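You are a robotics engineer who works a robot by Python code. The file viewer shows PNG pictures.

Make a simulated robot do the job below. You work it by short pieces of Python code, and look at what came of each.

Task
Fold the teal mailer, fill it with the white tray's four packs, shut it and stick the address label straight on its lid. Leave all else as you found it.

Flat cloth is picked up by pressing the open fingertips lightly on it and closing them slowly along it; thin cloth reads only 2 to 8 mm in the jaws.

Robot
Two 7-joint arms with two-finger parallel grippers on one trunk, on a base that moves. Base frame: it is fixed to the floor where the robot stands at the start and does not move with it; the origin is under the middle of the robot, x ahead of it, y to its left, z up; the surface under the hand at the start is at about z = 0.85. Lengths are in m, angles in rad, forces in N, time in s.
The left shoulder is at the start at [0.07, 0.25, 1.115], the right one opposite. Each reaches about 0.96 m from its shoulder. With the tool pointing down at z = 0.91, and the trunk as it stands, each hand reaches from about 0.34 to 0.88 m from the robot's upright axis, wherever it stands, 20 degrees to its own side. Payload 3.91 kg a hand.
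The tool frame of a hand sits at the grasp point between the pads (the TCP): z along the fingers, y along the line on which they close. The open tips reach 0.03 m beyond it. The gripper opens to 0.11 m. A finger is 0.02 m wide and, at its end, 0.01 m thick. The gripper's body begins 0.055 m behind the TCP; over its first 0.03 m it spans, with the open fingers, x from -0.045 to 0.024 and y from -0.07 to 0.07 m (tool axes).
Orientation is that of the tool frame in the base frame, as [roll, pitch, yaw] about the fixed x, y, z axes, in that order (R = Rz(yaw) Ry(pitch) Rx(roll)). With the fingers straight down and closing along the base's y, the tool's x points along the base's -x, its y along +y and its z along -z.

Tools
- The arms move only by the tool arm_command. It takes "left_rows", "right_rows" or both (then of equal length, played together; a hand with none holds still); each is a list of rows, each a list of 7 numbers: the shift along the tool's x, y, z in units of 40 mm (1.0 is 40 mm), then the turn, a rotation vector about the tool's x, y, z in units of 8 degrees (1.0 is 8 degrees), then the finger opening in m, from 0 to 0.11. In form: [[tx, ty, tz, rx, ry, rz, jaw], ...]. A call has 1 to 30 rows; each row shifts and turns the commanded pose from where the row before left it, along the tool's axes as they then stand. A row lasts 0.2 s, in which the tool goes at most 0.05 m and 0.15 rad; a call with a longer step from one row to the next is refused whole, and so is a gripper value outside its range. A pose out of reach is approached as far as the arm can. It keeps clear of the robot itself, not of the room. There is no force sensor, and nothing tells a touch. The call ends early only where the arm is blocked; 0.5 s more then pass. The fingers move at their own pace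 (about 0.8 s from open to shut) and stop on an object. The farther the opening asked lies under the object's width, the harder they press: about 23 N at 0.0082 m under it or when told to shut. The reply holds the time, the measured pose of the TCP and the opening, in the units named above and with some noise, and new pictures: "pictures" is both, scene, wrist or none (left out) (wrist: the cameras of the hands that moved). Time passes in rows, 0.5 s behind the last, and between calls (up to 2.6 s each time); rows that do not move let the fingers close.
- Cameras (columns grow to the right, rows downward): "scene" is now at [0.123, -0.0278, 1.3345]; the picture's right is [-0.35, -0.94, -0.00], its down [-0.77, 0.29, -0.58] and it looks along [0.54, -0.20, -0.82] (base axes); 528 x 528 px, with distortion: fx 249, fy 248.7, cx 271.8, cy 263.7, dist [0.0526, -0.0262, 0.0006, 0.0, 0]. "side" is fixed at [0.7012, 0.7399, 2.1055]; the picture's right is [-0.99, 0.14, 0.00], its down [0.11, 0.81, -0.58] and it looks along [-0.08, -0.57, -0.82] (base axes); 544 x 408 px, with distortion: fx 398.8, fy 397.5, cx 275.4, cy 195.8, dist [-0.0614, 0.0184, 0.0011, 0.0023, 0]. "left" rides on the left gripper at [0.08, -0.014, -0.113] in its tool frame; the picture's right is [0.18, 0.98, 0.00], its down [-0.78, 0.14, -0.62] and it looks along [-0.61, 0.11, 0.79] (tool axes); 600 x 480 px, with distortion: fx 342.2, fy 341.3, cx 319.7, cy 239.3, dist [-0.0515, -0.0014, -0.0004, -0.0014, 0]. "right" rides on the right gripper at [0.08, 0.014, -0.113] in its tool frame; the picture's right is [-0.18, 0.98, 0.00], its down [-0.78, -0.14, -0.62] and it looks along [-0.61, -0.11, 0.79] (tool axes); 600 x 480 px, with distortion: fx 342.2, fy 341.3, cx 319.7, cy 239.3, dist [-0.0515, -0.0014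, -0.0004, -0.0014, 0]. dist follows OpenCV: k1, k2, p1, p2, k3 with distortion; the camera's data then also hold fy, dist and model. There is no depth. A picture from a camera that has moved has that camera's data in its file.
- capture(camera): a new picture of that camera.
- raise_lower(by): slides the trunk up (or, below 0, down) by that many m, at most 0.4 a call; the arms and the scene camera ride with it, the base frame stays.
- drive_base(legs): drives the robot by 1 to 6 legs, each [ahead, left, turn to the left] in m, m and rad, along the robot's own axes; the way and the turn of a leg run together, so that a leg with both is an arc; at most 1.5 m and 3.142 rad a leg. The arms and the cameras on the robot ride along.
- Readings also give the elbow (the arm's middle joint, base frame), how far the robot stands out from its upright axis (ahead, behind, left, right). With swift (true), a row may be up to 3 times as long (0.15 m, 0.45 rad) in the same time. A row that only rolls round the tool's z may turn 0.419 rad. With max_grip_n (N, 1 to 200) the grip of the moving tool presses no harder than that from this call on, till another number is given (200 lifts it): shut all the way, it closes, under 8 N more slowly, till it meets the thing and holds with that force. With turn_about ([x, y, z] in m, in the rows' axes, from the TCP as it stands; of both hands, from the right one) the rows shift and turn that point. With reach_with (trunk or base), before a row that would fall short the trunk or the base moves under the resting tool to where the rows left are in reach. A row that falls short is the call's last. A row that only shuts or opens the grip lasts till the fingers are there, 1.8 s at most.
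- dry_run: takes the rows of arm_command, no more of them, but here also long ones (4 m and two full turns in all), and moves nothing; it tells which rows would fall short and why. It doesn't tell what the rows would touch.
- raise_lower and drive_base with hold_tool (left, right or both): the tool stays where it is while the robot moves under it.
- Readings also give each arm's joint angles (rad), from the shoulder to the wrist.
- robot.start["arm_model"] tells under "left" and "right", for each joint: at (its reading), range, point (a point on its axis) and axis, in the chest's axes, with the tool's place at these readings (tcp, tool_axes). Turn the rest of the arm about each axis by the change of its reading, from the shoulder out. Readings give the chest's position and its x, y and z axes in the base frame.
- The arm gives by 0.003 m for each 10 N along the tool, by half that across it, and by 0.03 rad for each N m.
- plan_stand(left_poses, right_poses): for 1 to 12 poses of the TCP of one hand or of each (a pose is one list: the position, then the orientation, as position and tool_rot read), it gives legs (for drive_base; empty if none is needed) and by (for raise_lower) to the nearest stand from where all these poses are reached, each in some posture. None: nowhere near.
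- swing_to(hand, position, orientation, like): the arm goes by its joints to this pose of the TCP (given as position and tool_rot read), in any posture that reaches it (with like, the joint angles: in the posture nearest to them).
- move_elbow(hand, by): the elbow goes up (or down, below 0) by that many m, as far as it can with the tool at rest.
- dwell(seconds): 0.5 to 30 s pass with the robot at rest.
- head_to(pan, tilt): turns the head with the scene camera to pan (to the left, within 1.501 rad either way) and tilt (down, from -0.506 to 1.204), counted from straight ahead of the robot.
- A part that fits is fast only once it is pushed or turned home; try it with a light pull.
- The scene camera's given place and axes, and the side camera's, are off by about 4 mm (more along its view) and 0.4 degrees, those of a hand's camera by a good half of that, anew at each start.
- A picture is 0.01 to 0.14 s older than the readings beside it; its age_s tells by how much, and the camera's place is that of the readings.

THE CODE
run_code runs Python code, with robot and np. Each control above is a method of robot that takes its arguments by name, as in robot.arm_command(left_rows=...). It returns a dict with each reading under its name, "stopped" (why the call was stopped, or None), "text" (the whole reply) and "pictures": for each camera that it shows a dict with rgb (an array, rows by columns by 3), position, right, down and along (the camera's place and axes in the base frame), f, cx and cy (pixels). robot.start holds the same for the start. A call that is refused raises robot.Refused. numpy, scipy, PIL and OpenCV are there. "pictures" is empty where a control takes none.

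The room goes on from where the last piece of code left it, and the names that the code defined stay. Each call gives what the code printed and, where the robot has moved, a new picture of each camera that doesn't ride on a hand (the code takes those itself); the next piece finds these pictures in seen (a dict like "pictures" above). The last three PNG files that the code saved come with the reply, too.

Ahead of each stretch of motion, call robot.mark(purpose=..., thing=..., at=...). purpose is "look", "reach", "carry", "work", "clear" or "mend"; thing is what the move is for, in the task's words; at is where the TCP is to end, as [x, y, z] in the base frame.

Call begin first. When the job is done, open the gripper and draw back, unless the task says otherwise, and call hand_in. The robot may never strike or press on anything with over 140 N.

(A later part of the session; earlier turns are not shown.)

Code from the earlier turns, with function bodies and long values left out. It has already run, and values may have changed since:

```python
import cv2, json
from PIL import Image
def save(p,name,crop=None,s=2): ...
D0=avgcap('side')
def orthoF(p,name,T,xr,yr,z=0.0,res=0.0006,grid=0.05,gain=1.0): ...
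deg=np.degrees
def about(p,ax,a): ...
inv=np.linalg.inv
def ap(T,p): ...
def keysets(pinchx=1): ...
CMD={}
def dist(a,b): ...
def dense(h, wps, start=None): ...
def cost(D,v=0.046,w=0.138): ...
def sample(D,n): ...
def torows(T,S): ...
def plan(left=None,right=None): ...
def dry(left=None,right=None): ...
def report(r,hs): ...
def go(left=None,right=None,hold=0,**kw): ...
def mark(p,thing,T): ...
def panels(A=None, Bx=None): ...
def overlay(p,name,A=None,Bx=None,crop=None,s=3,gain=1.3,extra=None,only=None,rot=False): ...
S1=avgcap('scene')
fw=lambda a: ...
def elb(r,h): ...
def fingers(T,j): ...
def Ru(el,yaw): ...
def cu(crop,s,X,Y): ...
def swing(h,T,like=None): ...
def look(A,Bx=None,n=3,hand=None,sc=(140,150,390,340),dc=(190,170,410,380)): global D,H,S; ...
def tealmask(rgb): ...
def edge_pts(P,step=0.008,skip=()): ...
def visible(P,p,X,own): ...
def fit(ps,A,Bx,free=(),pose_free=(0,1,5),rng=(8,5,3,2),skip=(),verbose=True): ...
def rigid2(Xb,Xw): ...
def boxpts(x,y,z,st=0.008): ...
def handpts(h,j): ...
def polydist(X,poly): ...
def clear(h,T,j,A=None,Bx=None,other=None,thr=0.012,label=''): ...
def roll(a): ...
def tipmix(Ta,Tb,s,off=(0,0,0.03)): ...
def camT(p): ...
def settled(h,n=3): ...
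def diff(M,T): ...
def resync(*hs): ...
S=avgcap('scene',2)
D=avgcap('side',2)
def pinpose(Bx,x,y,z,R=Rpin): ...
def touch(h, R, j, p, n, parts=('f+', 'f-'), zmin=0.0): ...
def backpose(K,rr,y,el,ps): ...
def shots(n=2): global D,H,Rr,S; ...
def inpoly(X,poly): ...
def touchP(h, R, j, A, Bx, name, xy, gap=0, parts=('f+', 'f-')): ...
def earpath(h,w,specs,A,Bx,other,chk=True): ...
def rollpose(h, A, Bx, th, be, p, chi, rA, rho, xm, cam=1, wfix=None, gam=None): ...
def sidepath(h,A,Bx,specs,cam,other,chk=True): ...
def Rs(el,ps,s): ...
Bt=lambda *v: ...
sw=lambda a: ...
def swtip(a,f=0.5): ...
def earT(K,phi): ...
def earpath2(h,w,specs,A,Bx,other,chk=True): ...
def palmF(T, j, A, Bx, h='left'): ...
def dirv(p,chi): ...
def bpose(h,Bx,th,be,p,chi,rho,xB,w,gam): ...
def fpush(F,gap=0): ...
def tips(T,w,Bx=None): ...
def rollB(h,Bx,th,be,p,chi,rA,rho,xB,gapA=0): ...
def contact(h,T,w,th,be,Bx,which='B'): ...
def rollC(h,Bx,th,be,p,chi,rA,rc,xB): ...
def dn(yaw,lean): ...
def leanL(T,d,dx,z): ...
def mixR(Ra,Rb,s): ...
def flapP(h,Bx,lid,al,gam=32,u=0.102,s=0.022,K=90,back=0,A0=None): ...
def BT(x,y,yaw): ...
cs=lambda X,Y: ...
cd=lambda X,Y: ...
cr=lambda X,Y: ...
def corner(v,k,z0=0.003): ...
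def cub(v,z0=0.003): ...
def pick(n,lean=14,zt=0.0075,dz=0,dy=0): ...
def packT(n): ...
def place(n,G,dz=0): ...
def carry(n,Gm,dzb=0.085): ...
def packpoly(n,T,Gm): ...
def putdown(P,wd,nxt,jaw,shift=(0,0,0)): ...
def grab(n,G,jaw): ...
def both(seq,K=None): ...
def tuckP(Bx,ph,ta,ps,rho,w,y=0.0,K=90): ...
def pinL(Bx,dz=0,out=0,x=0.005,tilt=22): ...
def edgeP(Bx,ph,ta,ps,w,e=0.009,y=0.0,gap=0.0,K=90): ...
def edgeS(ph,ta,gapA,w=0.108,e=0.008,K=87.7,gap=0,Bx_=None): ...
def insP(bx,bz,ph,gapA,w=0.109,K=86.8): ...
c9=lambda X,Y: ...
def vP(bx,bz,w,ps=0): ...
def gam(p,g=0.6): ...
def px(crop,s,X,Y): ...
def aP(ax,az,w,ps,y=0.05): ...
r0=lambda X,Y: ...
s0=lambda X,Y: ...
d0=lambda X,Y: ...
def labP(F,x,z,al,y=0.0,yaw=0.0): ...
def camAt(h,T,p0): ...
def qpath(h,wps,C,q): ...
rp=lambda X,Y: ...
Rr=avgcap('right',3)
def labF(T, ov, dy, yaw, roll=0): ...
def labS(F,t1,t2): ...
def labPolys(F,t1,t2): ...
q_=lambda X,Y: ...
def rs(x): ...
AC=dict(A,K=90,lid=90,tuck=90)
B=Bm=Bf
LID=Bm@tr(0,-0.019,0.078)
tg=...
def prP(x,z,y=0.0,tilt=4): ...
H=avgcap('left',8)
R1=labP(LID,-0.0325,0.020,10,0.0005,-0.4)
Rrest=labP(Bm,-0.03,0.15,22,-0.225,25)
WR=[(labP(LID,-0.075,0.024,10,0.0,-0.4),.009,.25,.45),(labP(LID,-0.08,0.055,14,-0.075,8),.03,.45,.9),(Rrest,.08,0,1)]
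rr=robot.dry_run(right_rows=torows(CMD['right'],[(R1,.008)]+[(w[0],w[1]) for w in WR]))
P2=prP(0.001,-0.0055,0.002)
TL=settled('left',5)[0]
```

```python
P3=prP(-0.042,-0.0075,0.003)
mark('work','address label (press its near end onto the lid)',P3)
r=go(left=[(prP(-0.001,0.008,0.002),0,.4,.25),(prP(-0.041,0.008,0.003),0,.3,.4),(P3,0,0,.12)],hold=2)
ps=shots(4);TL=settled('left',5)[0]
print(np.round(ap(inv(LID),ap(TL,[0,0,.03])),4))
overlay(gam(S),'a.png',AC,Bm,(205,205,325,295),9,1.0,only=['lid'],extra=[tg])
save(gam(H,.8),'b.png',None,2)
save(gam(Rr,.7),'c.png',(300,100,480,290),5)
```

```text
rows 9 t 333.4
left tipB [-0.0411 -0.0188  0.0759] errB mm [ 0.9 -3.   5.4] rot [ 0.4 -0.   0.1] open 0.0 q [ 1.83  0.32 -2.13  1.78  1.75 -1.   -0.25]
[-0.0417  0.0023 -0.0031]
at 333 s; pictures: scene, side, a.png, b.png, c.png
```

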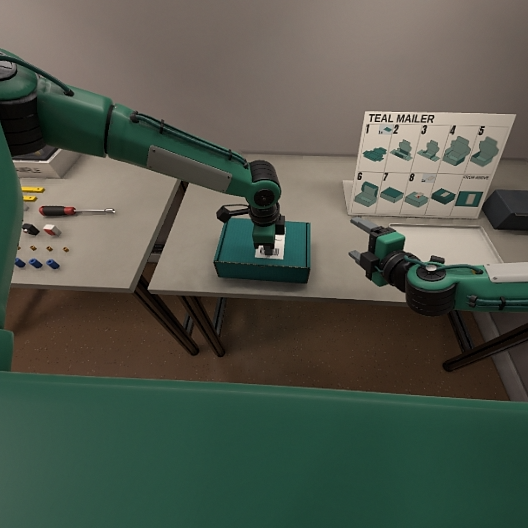

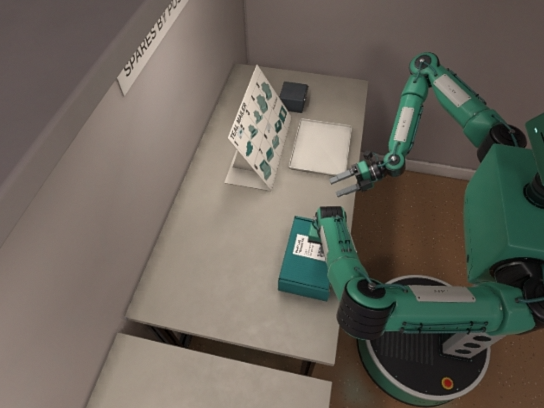

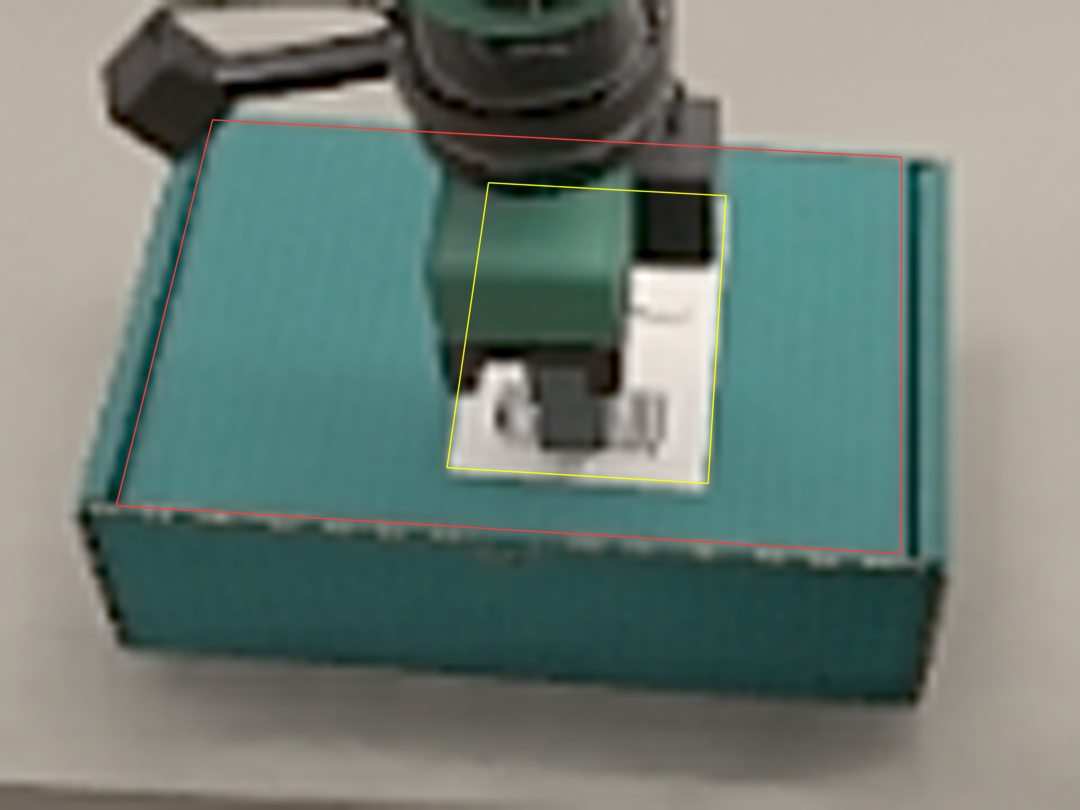

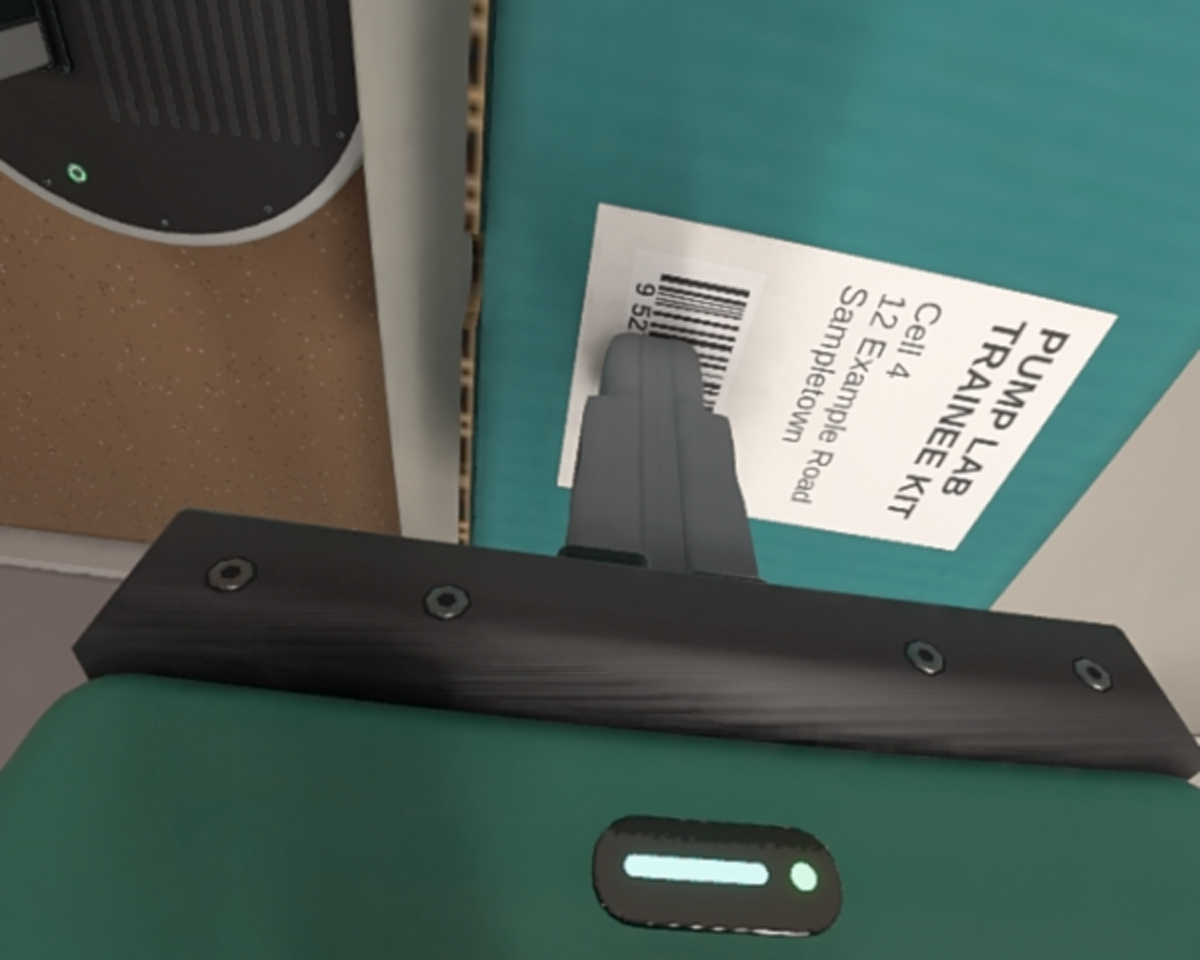

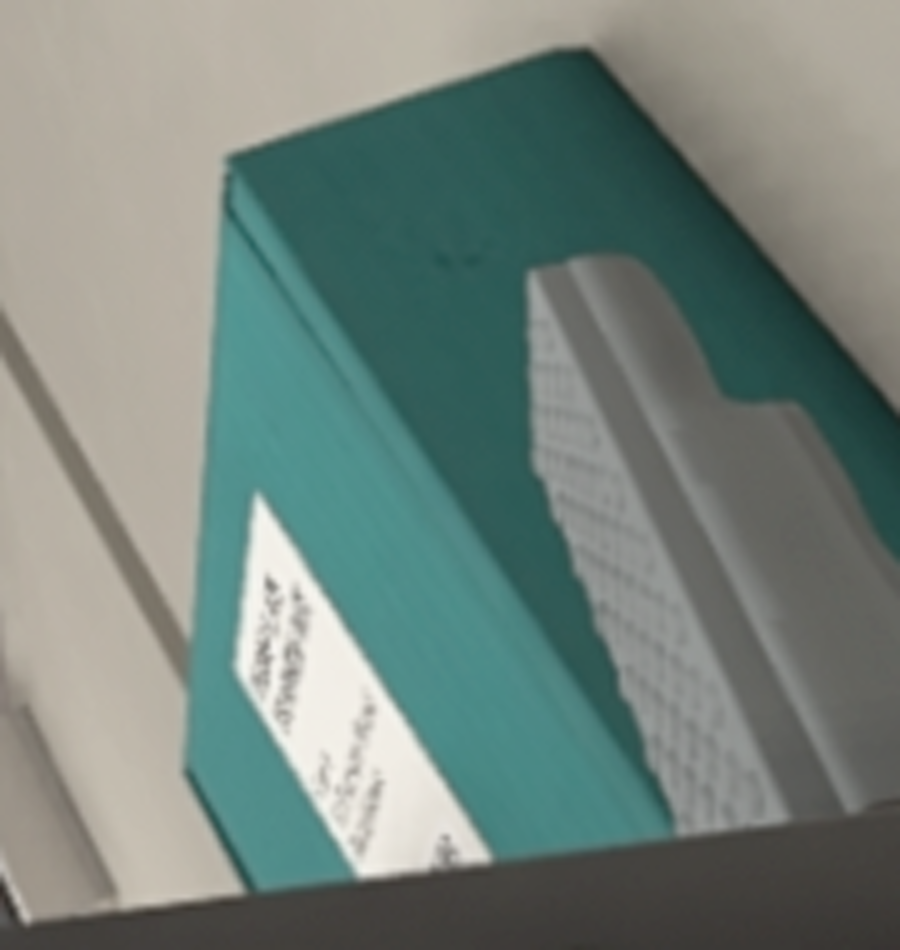

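```python
Lrest=prP(0.0,0.15,0.165,12)
WL=[(prP(-0.04,0.04,0.008),0.01,.4,.6),(Lrest,.11,0,1)]
rr=dry(left=WL)
if rr['text'].startswith('every'):
    mark('clear','address label',Lrest)
    r=go(left=WL)
    ps=shots(8)
    o1=orthoF(gam(H,.8),None,Bm,(-0.1,0.1),(-0.145,0.145),z=0.0775,res=0.0003,grid=0)
    o2=orthoF(gam(S,.8),None,Bm,(-0.1,0.1),(-0.145,0.145),z=0.0775,res=0.0003,grid=0)
    Image.fromarray(np.concatenate([o1,o2],0)).save('a.png')
    save(gam(H,.8),'b.png',None,2);save(gam(S),'c.png',(205,205,325,295),9)
```

```text
dry n=8: every row is in reach
rows 8 t 336.3
left tipB [-0.0009  0.1465  0.2293] errB mm [-0.8  0.3  1.4] rot [0.4 0.2 0.1] open 0.1099 q [ 2.03  0.77 -2.02  1.79  2.   -1.23 -0.72]
at 336 s; pictures: scene, side, a.png, b.png, c.png
```

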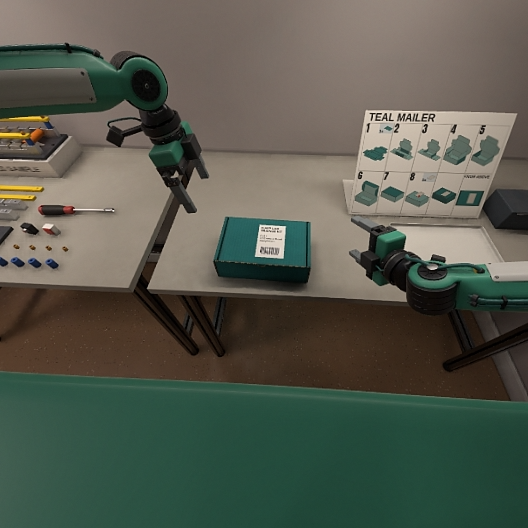

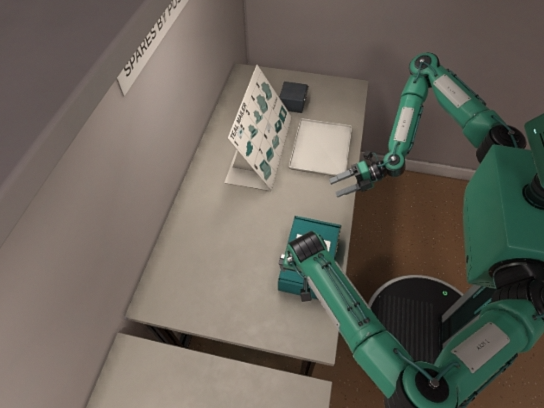

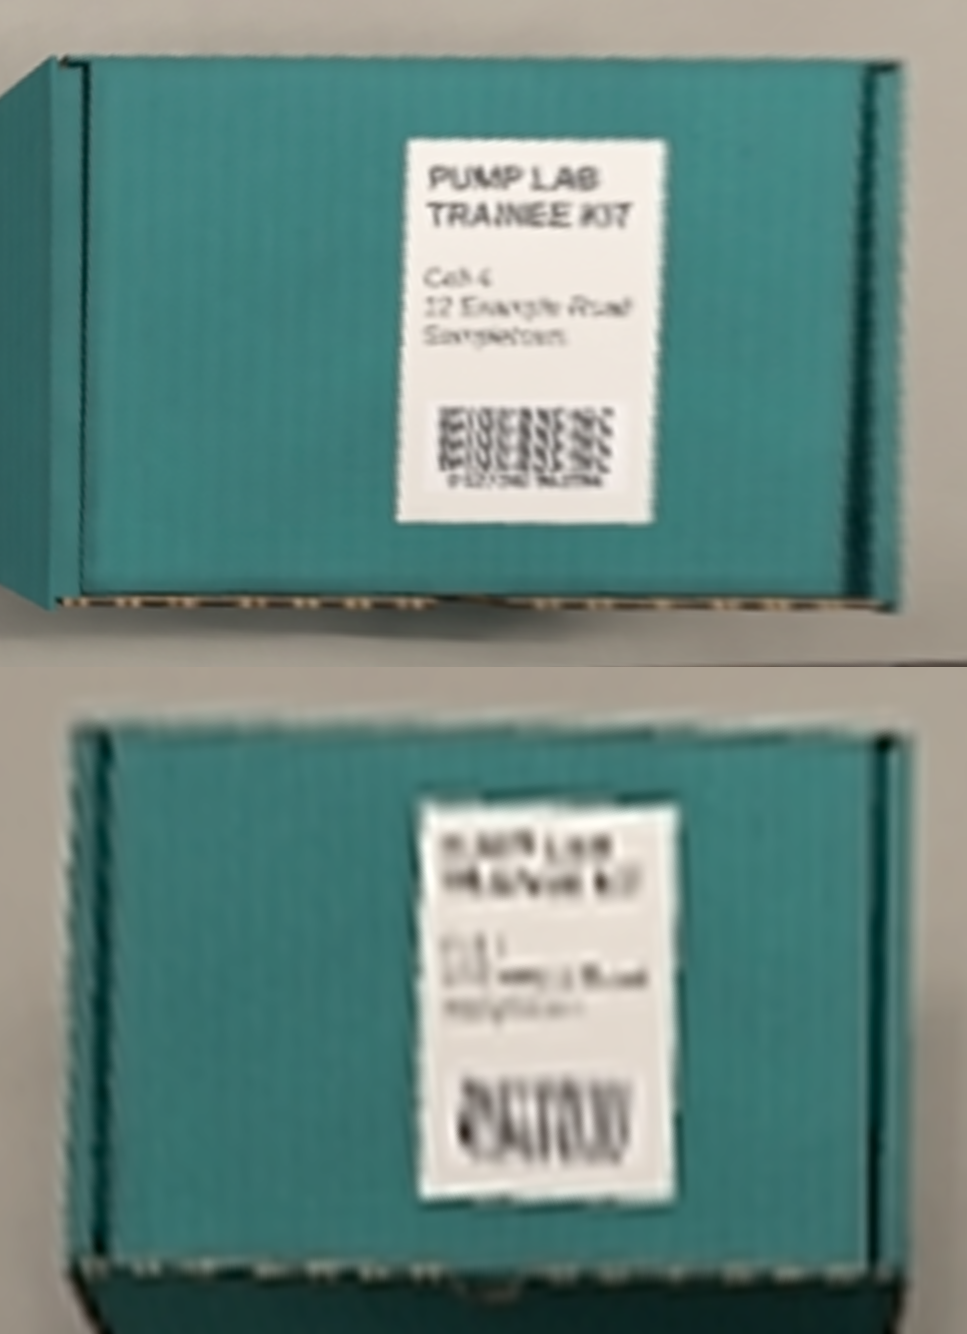

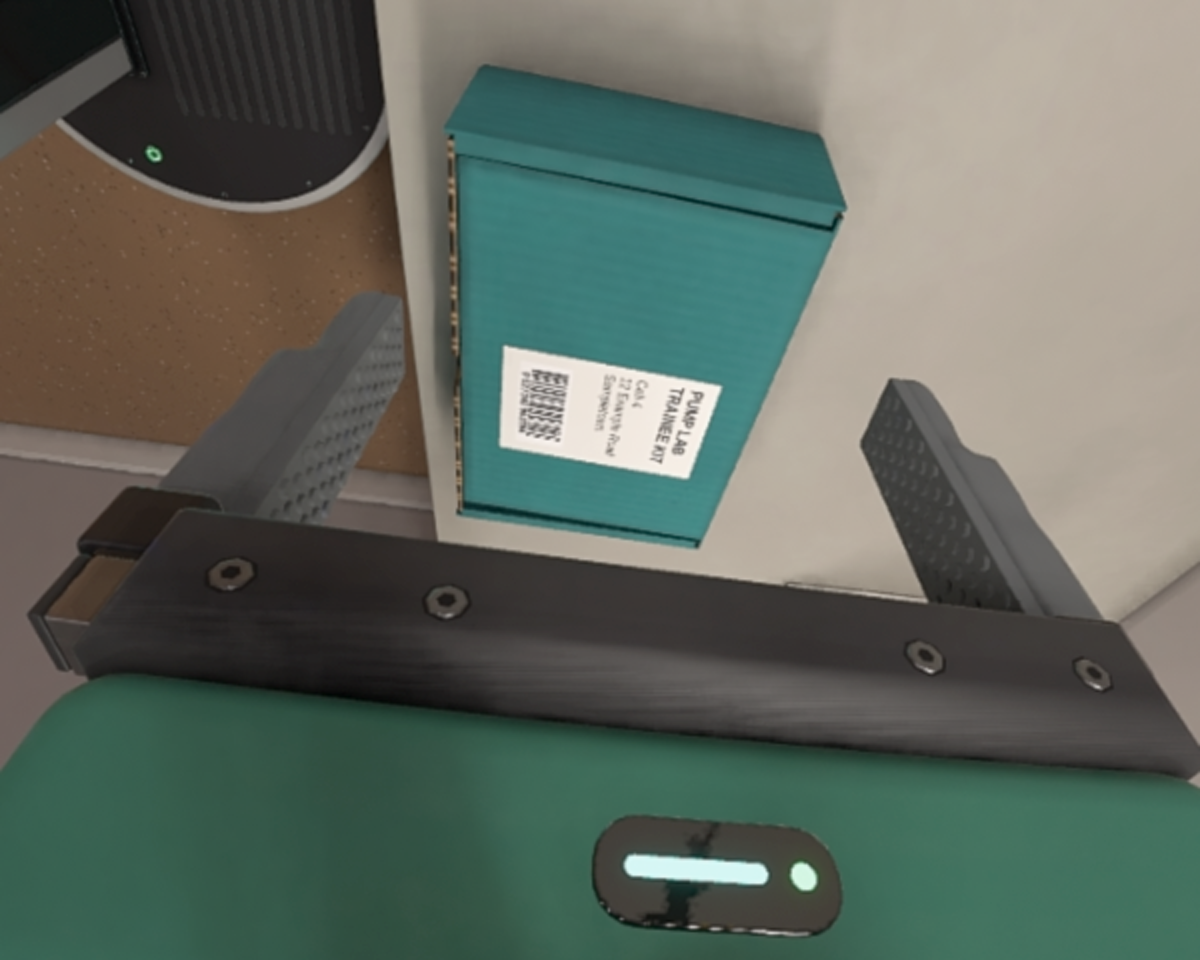

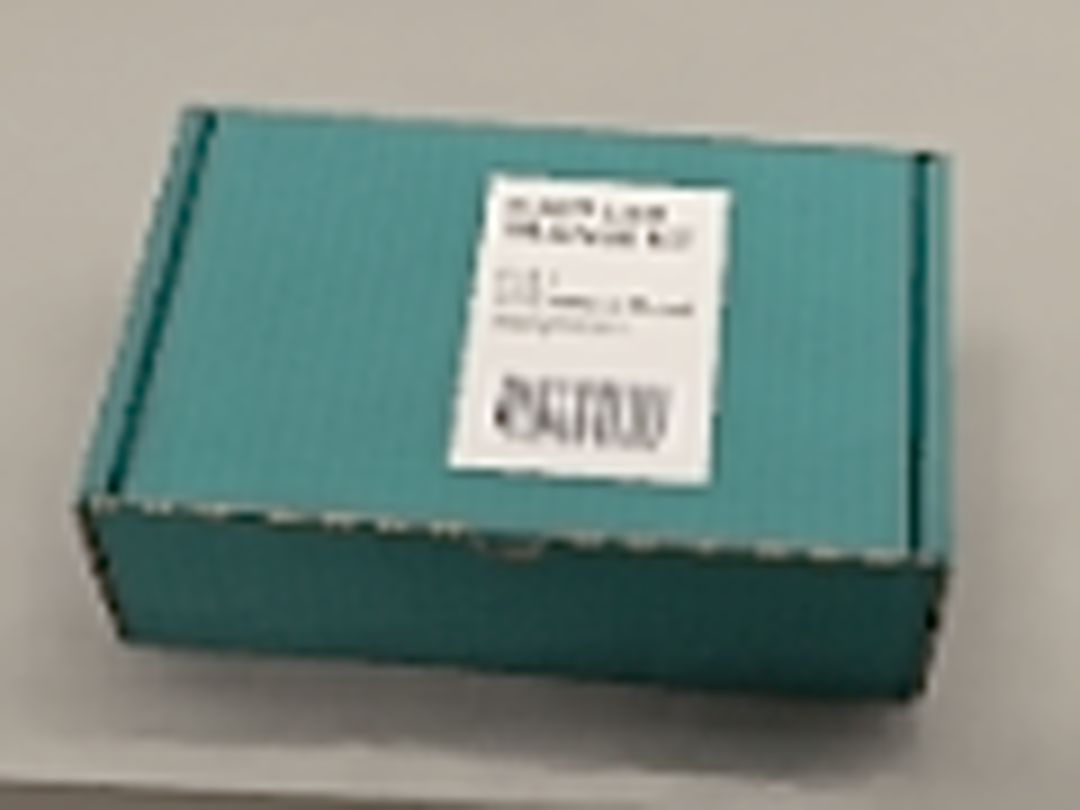

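```python
ps=shots(8)
for nm,p in(('scene',S),('left',H)):
    F=Bm@about([.081,0,.078],[0,1,0],-1.7)
    o=orthoF(p,None,F,(-0.07,0.07),(-0.075,0.035),z=0.078,res=0.0002,grid=0)
    m=(o[...,0].astype(float)>0.5*(np.median(o[:15,:,0])+np.percentile(o[...,0],80))).astype(np.uint8)
    c=max(cv2.findContours(m,cv2.RETR_EXTERNAL,cv2.CHAIN_APPROX_NONE)[0],key=cv2.contourArea)[:,0].astype(float)
    cx,cy=c.mean(0);out=[]
    for sel,a,b in(((c[:,0]<cx-150)&(abs(c[:,1]-cy)<240),1,0),((c[:,0]>cx+150)&(abs(c[:,1]-cy)<240),1,0),((c[:,1]<cy-240)&(abs(c[:,0]-cx)<150),0,1),((c[:,1]>cy+240)&(abs(c[:,0]-cx)<150),0,1)):
        out.append(round(float(deg(np.arctan(np.polyfit(c[sel,a],c[sel,b],1)[0])))*(1 if a==1 else -1),2))
    print(nm,'centre',round(0.07-cy*.0002,4),round(0.035-cx*.0002,4),'edge angles',out)
Image.fromarray(np.concatenate([cv2.resize(x['rgb'][50:230,200:400],None,fx=3,fy=3,interpolation=cv2.INTER_CUBIC) for x in(D0,D)],1)).save('a.png')
Image.fromarray(np.concatenate([cv2.resize(x['rgb'][100:310,0:528],None,fx=2,fy=2,interpolation=cv2.INTER_CUBIC) for x in(S1,S)],0)).save('b.png')
```

```text
scene centre 0.0011 -0.0189 edge angles [-0.21, -0.59, -0.66, -0.87]
left centre 0.0005 -0.0158 edge angles [-0.15, -0.44, -0.29, -0.31]
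at 336 s; pictures: a.png, b.png
```

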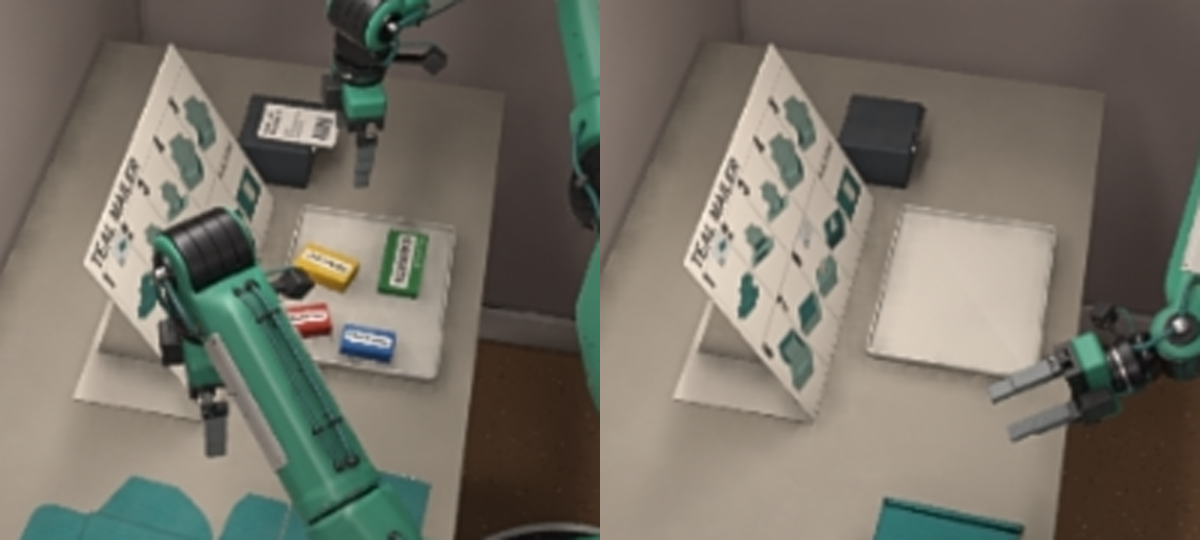

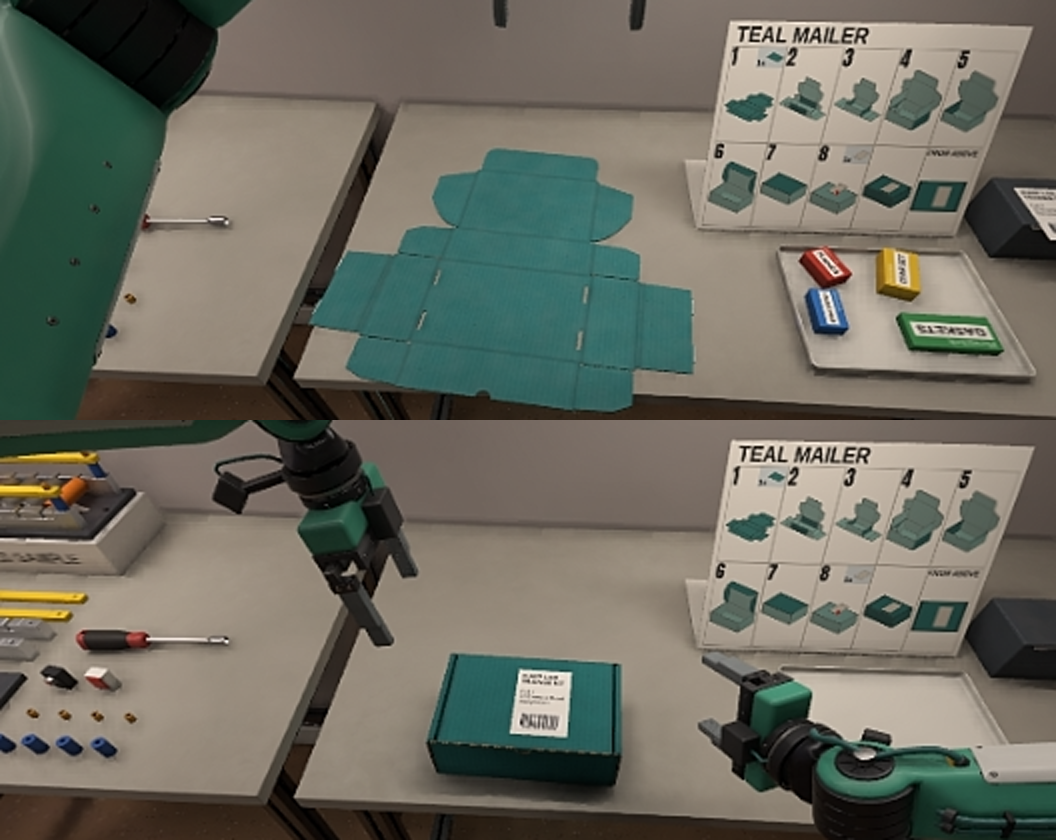

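Request:
hand_in()

```text
Handed in.
```

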